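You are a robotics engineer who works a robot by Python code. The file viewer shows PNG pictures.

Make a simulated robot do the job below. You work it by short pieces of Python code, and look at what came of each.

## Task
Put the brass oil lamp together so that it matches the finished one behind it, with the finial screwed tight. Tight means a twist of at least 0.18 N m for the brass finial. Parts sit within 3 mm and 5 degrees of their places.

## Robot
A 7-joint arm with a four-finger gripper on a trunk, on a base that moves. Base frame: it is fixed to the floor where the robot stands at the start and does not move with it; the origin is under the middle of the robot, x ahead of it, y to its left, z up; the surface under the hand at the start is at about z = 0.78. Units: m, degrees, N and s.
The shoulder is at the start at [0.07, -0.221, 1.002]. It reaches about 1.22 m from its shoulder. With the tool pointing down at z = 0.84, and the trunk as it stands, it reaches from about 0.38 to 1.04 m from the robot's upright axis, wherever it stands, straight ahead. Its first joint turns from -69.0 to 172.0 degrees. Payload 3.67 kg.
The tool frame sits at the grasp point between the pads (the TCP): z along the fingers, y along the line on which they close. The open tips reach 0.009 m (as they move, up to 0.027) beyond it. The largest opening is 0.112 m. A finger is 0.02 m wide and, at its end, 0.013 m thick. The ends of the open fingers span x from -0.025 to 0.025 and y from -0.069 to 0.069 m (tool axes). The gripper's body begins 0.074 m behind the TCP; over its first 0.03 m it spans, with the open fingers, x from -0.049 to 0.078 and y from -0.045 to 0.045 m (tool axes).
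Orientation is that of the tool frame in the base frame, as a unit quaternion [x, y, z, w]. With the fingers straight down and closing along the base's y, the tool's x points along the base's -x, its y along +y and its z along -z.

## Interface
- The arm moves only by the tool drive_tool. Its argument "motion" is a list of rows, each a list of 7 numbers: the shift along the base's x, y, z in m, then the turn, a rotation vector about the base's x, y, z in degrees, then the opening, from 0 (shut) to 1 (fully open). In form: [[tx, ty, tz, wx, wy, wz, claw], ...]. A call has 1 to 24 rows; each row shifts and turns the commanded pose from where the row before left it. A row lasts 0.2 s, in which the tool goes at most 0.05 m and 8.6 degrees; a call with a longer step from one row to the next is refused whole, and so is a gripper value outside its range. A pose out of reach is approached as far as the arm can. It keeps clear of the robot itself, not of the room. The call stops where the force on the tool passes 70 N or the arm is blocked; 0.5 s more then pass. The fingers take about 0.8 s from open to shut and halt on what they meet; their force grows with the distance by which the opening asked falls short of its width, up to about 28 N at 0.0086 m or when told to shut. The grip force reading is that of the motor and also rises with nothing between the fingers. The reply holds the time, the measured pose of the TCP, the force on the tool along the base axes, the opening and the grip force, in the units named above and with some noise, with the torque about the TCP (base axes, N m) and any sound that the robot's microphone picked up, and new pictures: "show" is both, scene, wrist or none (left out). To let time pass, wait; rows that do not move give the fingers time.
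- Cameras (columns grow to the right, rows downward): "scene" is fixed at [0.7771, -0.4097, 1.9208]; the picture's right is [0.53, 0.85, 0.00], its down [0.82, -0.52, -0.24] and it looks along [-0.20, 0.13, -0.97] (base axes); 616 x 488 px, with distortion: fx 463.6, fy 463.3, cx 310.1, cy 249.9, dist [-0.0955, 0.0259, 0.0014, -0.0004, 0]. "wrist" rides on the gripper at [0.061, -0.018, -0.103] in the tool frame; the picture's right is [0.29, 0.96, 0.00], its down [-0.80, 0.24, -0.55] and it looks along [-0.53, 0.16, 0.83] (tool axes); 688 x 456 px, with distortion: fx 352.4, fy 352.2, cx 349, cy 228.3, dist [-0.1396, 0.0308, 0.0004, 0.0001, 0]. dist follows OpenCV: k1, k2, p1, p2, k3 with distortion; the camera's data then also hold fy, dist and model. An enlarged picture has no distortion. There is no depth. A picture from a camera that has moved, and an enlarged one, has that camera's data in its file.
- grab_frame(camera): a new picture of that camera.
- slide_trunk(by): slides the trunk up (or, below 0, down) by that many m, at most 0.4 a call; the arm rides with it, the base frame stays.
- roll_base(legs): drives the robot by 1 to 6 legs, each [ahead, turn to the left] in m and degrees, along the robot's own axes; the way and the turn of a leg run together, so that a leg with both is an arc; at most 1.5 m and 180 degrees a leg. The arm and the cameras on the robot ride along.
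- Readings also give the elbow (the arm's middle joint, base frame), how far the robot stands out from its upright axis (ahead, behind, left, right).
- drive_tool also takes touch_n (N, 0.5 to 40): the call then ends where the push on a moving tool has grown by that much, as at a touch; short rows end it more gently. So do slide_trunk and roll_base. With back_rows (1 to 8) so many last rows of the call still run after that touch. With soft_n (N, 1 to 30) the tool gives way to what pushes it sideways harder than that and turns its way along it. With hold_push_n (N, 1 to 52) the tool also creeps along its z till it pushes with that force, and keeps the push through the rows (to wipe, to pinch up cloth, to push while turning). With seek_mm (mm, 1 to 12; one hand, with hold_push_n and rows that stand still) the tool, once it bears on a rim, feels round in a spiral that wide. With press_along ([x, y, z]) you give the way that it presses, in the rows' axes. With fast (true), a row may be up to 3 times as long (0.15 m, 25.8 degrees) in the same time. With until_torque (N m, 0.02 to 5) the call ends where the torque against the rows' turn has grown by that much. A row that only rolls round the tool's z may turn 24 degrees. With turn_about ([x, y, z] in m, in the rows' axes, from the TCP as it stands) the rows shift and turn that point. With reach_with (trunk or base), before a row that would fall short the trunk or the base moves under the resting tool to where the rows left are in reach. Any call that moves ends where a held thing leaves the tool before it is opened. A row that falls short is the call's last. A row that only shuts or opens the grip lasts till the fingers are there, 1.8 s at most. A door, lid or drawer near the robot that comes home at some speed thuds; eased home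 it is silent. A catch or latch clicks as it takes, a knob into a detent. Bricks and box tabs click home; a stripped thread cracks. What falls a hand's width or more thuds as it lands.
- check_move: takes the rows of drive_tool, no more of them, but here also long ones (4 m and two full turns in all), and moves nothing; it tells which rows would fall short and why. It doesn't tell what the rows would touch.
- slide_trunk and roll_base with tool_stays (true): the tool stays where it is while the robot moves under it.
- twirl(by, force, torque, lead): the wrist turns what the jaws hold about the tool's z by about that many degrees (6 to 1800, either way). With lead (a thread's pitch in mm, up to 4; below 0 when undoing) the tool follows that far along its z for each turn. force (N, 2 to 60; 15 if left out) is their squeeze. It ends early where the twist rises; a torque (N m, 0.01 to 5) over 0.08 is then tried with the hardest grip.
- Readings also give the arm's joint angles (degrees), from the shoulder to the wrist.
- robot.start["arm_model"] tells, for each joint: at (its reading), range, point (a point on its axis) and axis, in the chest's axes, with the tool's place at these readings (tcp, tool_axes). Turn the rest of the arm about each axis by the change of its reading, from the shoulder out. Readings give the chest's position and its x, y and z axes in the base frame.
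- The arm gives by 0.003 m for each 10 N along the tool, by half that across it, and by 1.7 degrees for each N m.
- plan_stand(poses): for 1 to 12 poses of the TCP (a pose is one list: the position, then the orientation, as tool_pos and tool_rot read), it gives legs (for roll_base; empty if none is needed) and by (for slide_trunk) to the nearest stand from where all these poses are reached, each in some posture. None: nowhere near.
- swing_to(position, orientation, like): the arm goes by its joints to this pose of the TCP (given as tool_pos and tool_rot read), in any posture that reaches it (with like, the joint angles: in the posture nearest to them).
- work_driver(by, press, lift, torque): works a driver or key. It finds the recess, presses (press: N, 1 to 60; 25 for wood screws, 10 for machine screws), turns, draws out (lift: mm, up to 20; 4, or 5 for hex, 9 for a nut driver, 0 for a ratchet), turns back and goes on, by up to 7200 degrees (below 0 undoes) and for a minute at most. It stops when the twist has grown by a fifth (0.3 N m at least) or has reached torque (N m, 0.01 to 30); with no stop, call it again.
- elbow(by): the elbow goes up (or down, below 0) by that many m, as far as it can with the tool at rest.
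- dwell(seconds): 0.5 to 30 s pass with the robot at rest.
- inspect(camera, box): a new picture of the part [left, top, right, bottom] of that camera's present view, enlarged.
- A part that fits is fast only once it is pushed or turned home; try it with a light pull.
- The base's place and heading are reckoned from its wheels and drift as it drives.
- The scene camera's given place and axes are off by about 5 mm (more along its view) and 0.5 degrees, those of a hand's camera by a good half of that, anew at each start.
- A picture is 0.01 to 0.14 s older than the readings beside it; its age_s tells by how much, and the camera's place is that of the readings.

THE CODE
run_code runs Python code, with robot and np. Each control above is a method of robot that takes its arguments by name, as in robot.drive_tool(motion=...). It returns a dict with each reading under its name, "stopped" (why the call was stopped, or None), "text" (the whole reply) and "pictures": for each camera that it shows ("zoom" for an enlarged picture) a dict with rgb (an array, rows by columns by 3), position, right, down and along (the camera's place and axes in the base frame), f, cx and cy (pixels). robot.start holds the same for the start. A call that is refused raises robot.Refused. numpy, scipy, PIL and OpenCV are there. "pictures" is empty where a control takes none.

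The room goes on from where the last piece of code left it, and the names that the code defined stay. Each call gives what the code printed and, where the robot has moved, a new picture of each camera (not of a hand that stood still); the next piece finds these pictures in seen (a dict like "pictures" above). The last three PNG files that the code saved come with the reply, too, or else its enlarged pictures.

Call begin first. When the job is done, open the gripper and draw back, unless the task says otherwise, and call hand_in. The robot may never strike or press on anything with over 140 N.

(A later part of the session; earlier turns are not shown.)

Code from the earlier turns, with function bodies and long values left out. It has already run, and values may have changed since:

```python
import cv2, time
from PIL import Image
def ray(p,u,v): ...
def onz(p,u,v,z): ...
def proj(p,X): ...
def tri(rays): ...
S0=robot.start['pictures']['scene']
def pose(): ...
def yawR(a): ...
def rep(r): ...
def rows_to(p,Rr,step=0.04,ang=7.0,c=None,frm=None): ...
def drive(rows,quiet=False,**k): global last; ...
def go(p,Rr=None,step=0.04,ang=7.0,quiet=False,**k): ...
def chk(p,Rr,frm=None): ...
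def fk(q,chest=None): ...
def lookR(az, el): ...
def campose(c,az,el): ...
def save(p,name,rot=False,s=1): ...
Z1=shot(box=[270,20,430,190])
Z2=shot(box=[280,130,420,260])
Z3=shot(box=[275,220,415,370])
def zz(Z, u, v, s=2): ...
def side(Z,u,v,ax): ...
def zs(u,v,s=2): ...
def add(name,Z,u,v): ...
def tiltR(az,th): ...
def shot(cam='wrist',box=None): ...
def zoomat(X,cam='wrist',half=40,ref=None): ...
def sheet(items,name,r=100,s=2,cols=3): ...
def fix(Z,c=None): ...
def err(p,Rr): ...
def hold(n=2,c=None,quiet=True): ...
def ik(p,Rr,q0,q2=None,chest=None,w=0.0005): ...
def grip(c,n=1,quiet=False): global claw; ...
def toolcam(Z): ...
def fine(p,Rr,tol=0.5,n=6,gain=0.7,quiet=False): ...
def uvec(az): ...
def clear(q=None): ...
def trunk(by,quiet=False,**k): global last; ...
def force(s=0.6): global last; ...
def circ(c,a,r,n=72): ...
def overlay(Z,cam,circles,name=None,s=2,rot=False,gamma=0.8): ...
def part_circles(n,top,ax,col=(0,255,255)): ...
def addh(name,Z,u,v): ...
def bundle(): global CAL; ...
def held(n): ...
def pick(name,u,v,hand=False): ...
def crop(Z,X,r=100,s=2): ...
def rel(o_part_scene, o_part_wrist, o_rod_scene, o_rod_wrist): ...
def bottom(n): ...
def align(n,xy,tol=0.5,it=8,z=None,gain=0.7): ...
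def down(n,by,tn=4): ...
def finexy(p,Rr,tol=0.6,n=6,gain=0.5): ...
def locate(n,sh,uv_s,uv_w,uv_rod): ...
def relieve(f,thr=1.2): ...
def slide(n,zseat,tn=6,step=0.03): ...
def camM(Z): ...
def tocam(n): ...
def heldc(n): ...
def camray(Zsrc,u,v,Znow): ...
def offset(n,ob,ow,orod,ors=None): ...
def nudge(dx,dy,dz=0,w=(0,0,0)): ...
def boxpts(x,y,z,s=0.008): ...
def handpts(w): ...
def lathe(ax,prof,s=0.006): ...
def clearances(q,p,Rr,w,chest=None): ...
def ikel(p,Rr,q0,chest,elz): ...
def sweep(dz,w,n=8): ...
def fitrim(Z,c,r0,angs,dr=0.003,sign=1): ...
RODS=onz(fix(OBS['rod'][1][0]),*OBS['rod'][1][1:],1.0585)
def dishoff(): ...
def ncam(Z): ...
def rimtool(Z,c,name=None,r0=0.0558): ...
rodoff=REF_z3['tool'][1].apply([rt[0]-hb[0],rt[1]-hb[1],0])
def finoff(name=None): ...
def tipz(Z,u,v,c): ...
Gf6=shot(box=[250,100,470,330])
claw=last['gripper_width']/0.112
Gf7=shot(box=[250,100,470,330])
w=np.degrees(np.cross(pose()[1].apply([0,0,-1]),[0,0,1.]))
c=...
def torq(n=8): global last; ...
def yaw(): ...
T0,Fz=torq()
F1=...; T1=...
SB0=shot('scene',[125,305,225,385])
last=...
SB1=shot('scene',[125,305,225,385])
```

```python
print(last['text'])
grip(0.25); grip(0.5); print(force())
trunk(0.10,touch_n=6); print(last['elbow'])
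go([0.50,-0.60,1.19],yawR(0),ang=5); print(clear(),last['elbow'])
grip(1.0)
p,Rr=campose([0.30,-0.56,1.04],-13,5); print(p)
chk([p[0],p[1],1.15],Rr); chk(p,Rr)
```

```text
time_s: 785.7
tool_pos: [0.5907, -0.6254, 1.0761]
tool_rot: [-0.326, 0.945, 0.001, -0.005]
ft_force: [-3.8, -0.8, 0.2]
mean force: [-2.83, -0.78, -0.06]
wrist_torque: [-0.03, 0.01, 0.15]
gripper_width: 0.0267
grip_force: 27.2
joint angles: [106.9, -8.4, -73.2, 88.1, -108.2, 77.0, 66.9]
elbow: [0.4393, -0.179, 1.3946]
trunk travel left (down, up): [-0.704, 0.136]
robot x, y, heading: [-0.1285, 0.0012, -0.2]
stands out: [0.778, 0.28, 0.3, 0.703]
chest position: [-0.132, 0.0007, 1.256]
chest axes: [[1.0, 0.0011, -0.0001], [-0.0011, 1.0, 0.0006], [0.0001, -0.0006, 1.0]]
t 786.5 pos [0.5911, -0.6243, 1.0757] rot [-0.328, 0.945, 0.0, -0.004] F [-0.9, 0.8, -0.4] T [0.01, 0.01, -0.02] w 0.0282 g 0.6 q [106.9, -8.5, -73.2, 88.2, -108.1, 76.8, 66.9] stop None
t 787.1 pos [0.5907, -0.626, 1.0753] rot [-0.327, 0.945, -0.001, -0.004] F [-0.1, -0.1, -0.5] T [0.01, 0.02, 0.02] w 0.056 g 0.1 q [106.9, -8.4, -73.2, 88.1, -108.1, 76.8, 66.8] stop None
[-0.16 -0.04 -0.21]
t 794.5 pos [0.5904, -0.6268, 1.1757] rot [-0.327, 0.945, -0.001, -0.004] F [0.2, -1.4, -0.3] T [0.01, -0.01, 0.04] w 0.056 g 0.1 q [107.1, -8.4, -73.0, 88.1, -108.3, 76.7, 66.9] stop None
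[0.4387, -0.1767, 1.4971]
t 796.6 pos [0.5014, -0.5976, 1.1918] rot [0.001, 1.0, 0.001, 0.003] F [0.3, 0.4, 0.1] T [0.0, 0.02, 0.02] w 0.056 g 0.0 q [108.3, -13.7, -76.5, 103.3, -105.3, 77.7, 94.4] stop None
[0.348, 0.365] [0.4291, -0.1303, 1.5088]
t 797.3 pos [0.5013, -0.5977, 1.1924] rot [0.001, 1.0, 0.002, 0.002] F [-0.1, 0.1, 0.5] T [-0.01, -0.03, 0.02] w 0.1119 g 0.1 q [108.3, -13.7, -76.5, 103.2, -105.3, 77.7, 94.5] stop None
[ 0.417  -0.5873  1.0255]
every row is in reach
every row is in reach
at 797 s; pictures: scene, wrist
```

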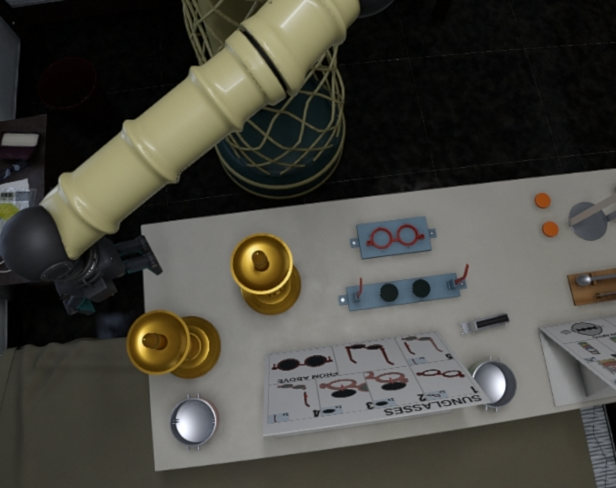

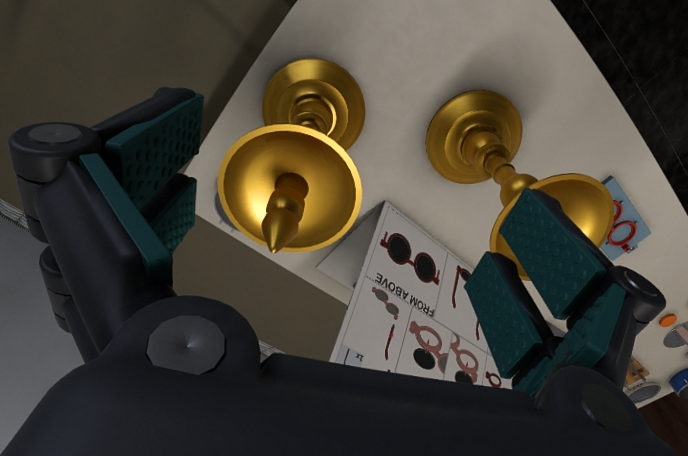

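```python
p,Rr=campose([0.26,-0.56,1.0],-9,5); print(p)
go([0.42,-0.59,1.19],tiltR(-10,20),ang=5); print(clear())
go([p[0],p[1],1.14],Rr,ang=5); print(clear(),last['elbow'])
q,e,el=ik(p,Rr,np.array(last['joint angles'],float)); print(q,e,clear(q))
go(p,Rr,step=0.02); force(); print(clear(),last['elbow'])
VF=shot(); save(VF,'vf.png',True,2)
ZA=zoomat(np.r_[RODS[:2],1.045],half=85); save(ZA,'za.png',True,2)
ZB=zoomat(np.r_[RODS[:2],0.885],half=105); save(ZB,'zb.png',True,2)
```

```text
[ 0.3787 -0.5791  0.9855]
t 798.9 pos [0.4193, -0.5885, 1.1878] rot [0.087, 0.981, -0.016, 0.172] F [0.7, -0.4, -0.1] T [-0.01, 0.01, 0.03] w 0.1119 g 0.0 q [114.3, -14.4, -73.7, 123.4, -84.0, 71.6, 80.2] stop None
[0.391, 0.418]
t 801.0 pos [0.3784, -0.5819, 1.1413] rot [0.201, 0.877, 0.028, 0.435] F [-0.6, -0.5, 0.4] T [0.01, -0.02, -0.02] w 0.1119 g 0.0 q [116.7, -2.1, -61.0, 137.4, -46.2, 85.6, 60.3] stop None
[0.396, 0.445] [0.411, -0.2342, 1.573]
[102.6811   4.0411 -47.7104 130.7319 -31.5897  88.0973  53.3346] 1.8190257416746332e-05 [0.291, 0.375]
t 803.0 pos [0.3784, -0.5789, 0.9841] rot [0.2, 0.878, 0.031, 0.433] F [0.4, -0.1, -0.1] T [0.02, -0.02, 0.01] w 0.1119 g 0.1 q [102.9, 4.7, -47.3, 130.6, -31.7, 87.8, 52.7] stop None
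[0.292, 0.376] [0.4483, -0.2858, 1.4509]
at 804 s; pictures: scene, wrist, vf.png, za.png, zb.png
```

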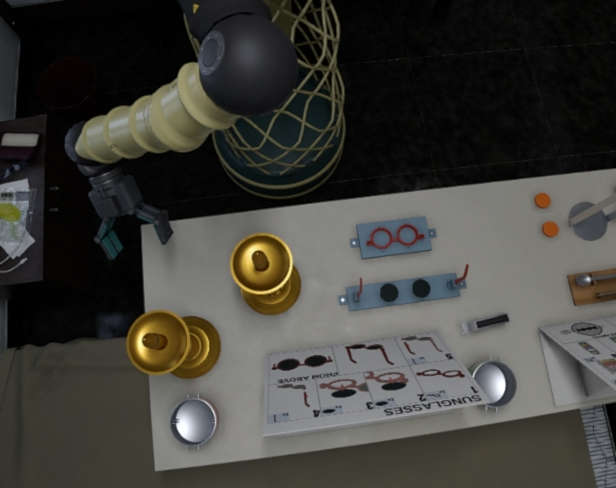

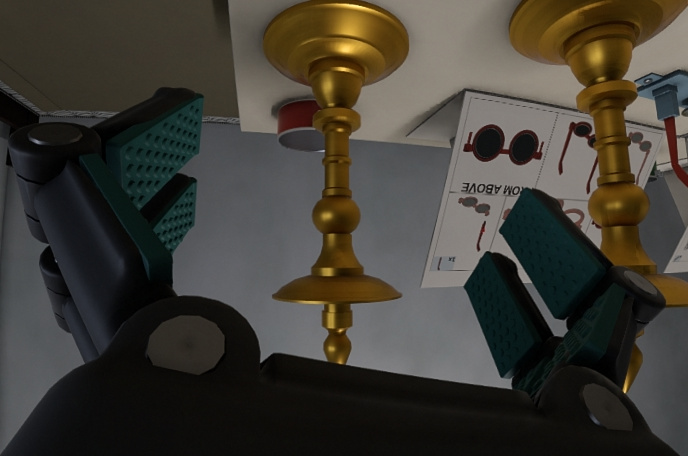

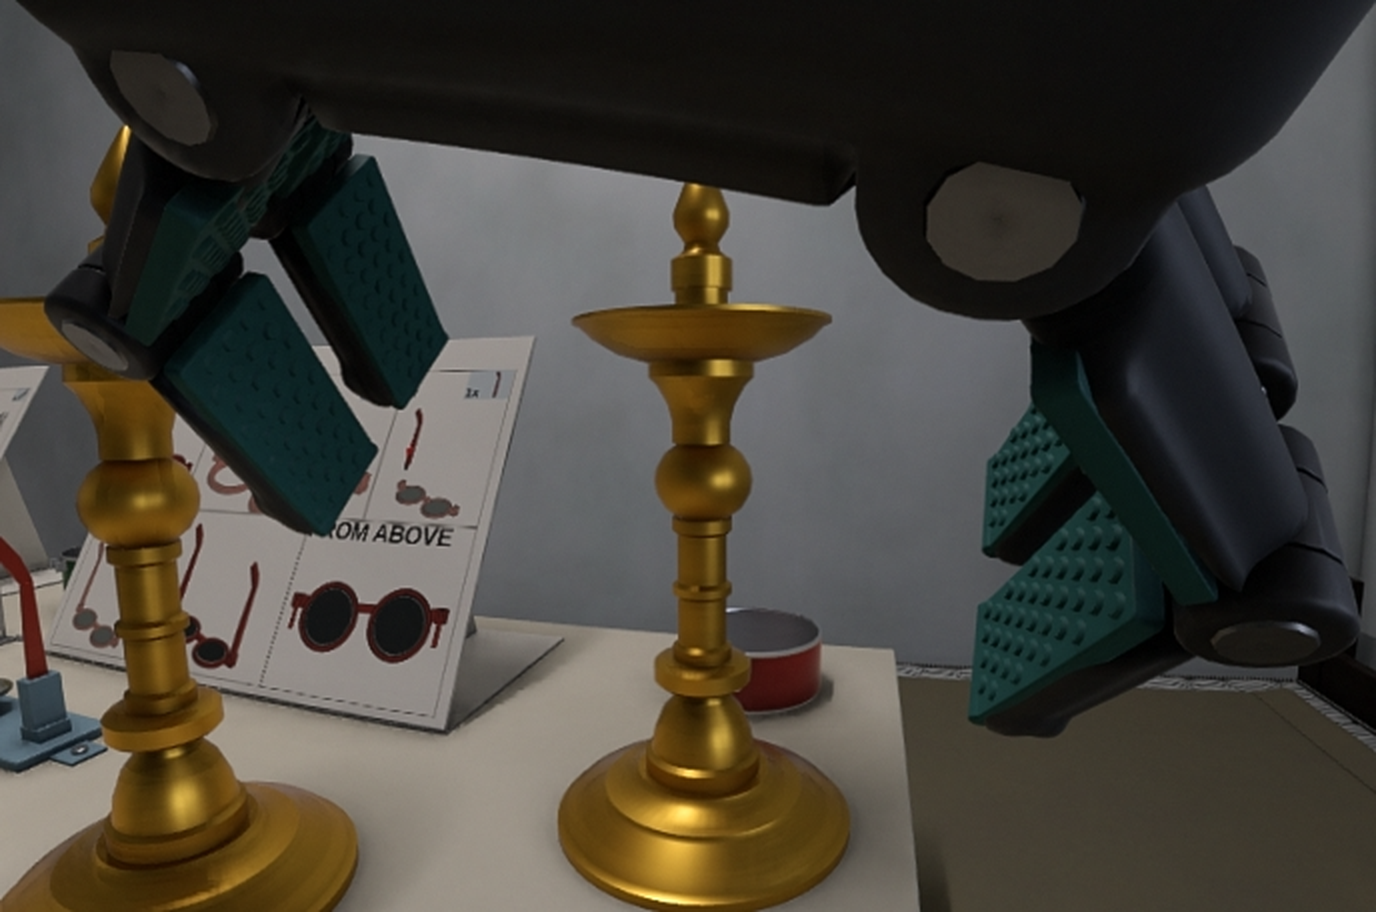

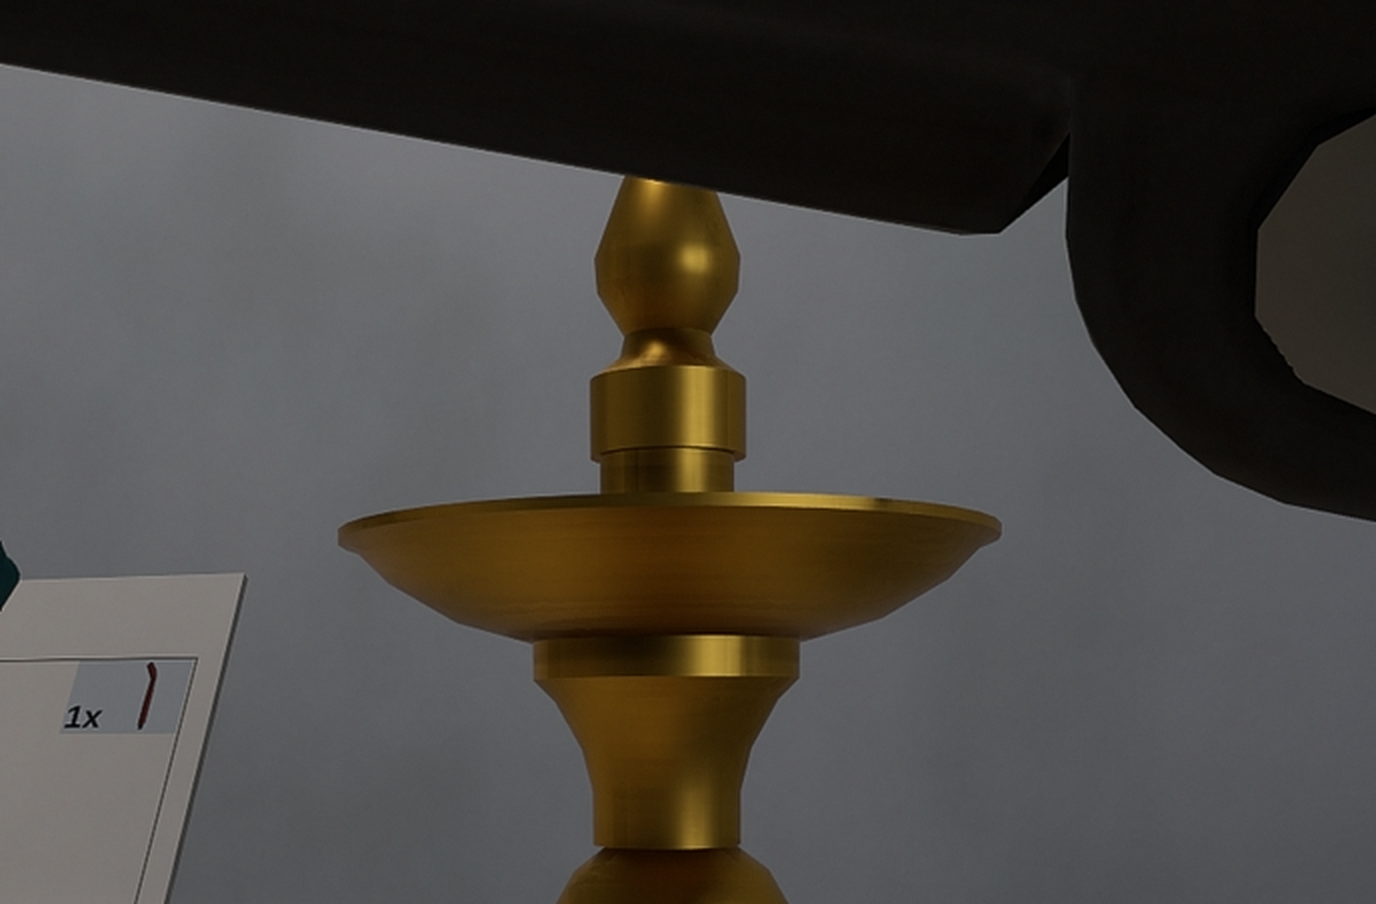

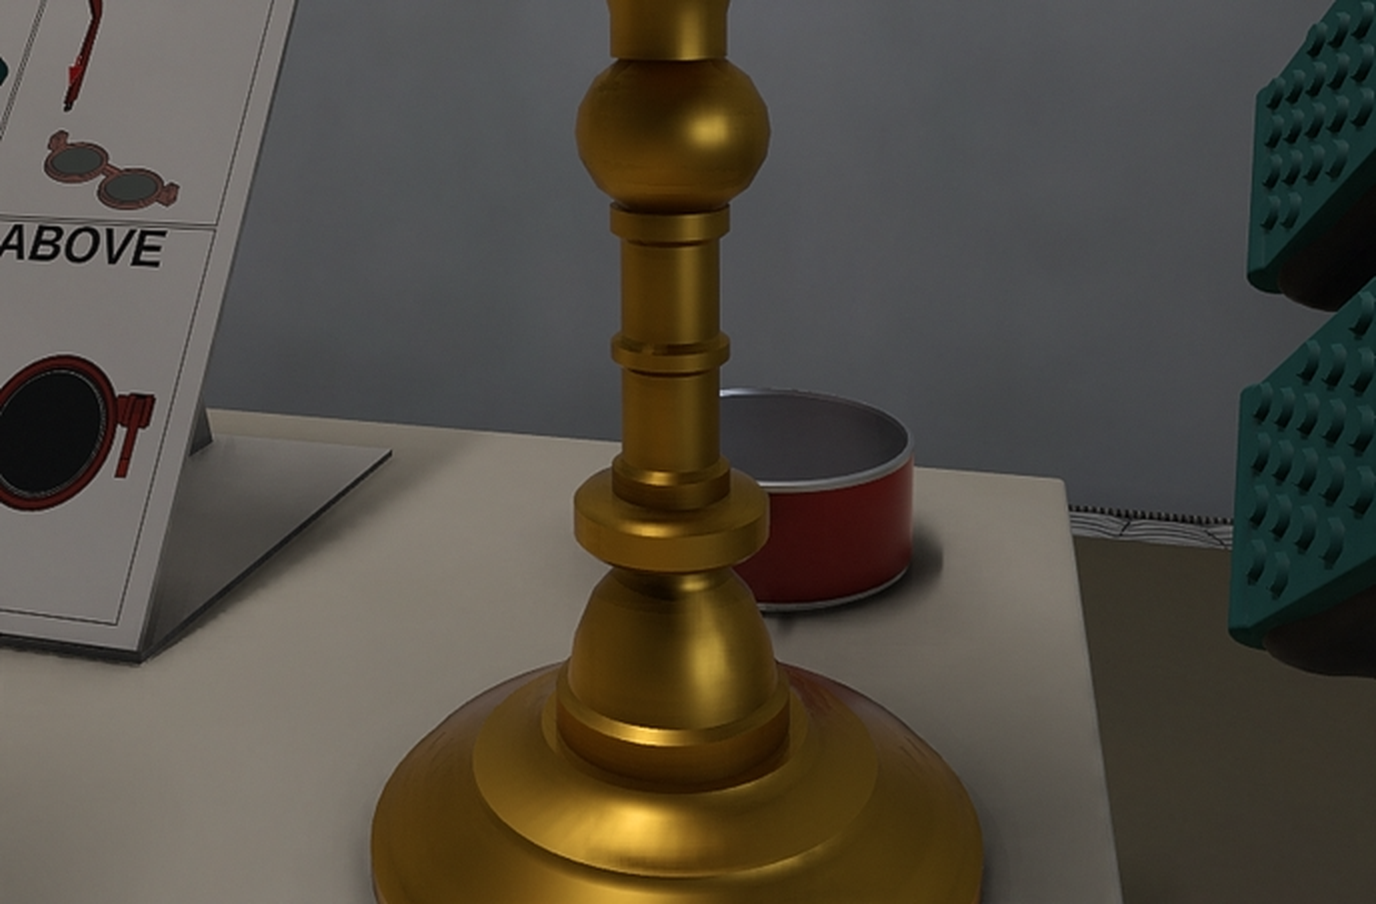

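```python
def side2(Z,u,v,ax):
    o,d=ray(fix(Z),*zz(Z,u,v)); t=((ax-o[:2])@d[:2])/(d[:2]@d[:2]); X=o+t*d
    n=np.array([-d[1],d[0]]);n/=np.linalg.norm(n); return (X[:2]-ax)@n,X[2]
MA=tri([ray(fix(Z3),*zz(Z3,680,48)),ray(fix(S0),259.5,253.5)])[0][:2]
for n,Za,pa,Zm,pm in [('finial bottom',ZA,[(591,459),(746,458)],Z3,[(601,416),(759,416)]),('dish rim',ZA,[(338,531),(1002,522)],Z3,[(346,488),(1016,488)]),('cup top',ZA,[(534,643),(799,640)],Z3,[(546,603),(816,603)]),('cup bottom',ZA,[(594,846),(740,845)],Z3,[(606,810),(755,810)]),('ball',ZB,[(575,132),(771,131)],Z2,[(568,277),(862,277)]),('col top',ZB,[(610,206),(728,206)],Z2,[(625,391),(804,391)]),('col mid',ZB,[(611,346),(730,346)],Z2,[(625,607),(804,607)]),('disc',ZB,[(574,502),(770,501)],Z1,[(602,262),(814,262)]),('bell rim',ZB,[(556,692),(790,690)],Z1,[(581,465),(836,465)])]:
    a=np.mean([side2(Za,*q,RODS[:2]) for q in pa],0); m=np.mean([side2(Zm,*q,MA) for q in pm],0)
    print('%-14s z mine %.4f model %.4f diff %.1f mm; side offset %.1f mm'%(n,a[1],m[1],(a[1]-m[1])*1000,a[0]*1000))
p,_=pose(); go([p[0]-0.01,p[1],1.12],None); force()
sref=shot('scene')
d=cv2.absdiff(sref['rgb'],S0['rgb']); Image.fromarray(np.clip(d.astype(int)*3,0,255).astype(np.uint8)).resize((1232,976)).save('diff.png')
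print(last['gripper_width'])
```

```text
finial bottom  z mine 1.0456 model 1.0460 diff -0.4 mm; side offset -1.3 mm
dish rim       z mine 1.0321 model 1.0323 diff -0.2 mm; side offset -1.0 mm
cup top        z mine 1.0120 model 1.0124 diff -0.5 mm; side offset -0.6 mm
cup bottom     z mine 0.9738 model 0.9748 diff -0.9 mm; side offset -0.5 mm
ball           z mine 0.9560 model 0.9573 diff -1.3 mm; side offset -1.4 mm
col top        z mine 0.9378 model 0.9391 diff -1.3 mm; side offset -0.4 mm
col mid        z mine 0.9036 model 0.9044 diff -0.9 mm; side offset -0.6 mm
disc           z mine 0.8652 model 0.8658 diff -0.6 mm; side offset -0.6 mm
bell rim       z mine 0.8175 model 0.8196 diff -2.1 mm; side offset -0.6 mm
t 804.9 pos [0.373, -0.5806, 1.119] rot [0.202, 0.879, 0.03, 0.43] F [0.8, -0.6, -0.2] T [0.03, 0.0, 0.01] w 0.1119 g 0.0 q [114.5, -0.9, -59.6, 137.3, -44.7, 86.7, 59.0] stop None
0.1119
at 806 s; pictures: scene, wrist, diff.png
```

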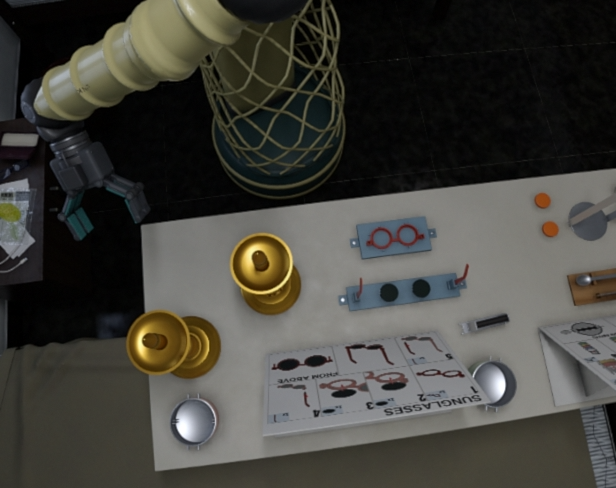

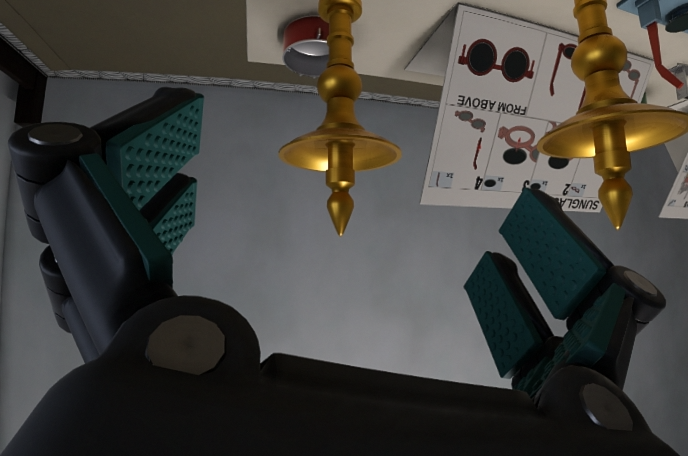

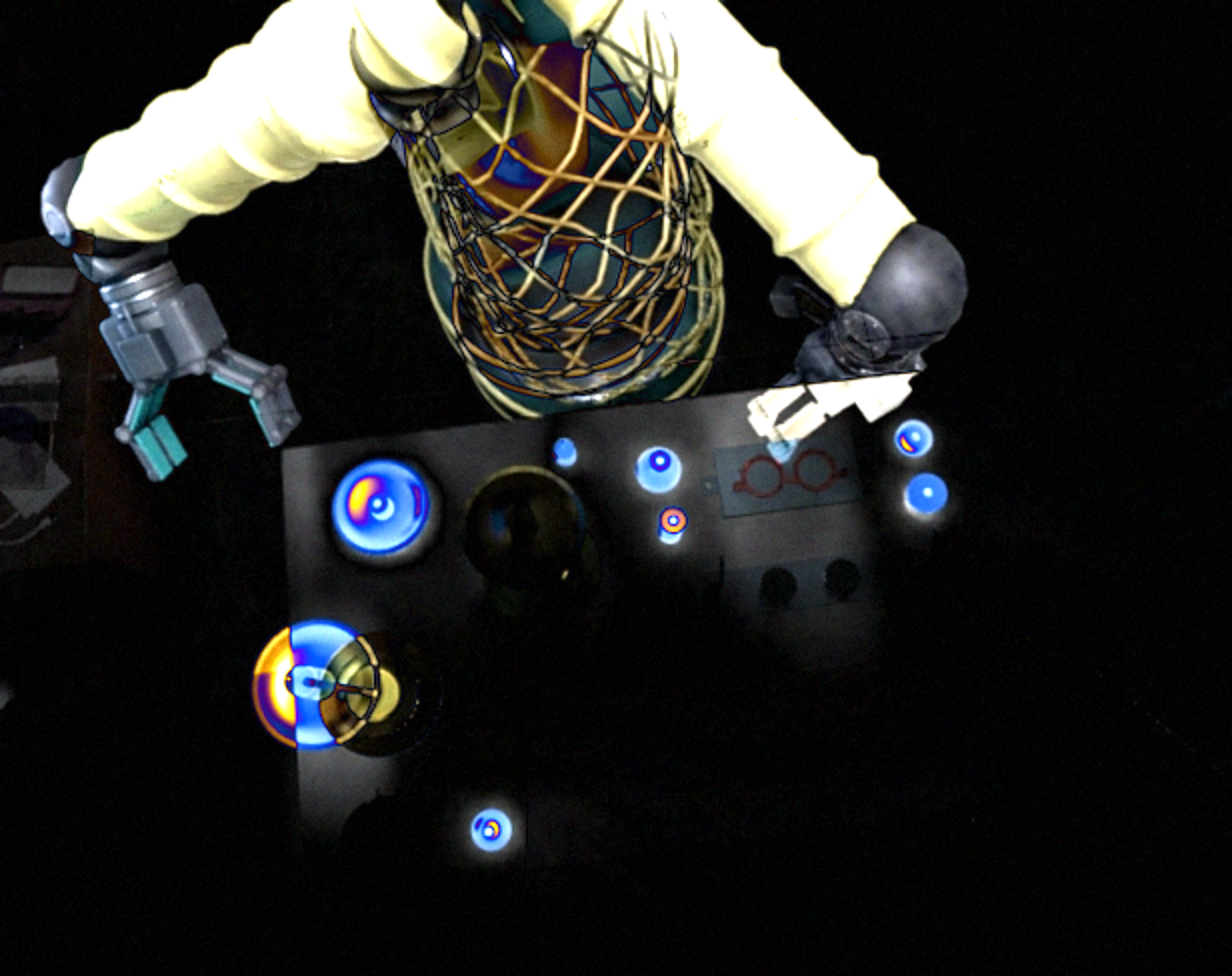

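Request:
hand_in()

```text
Handed in.
```

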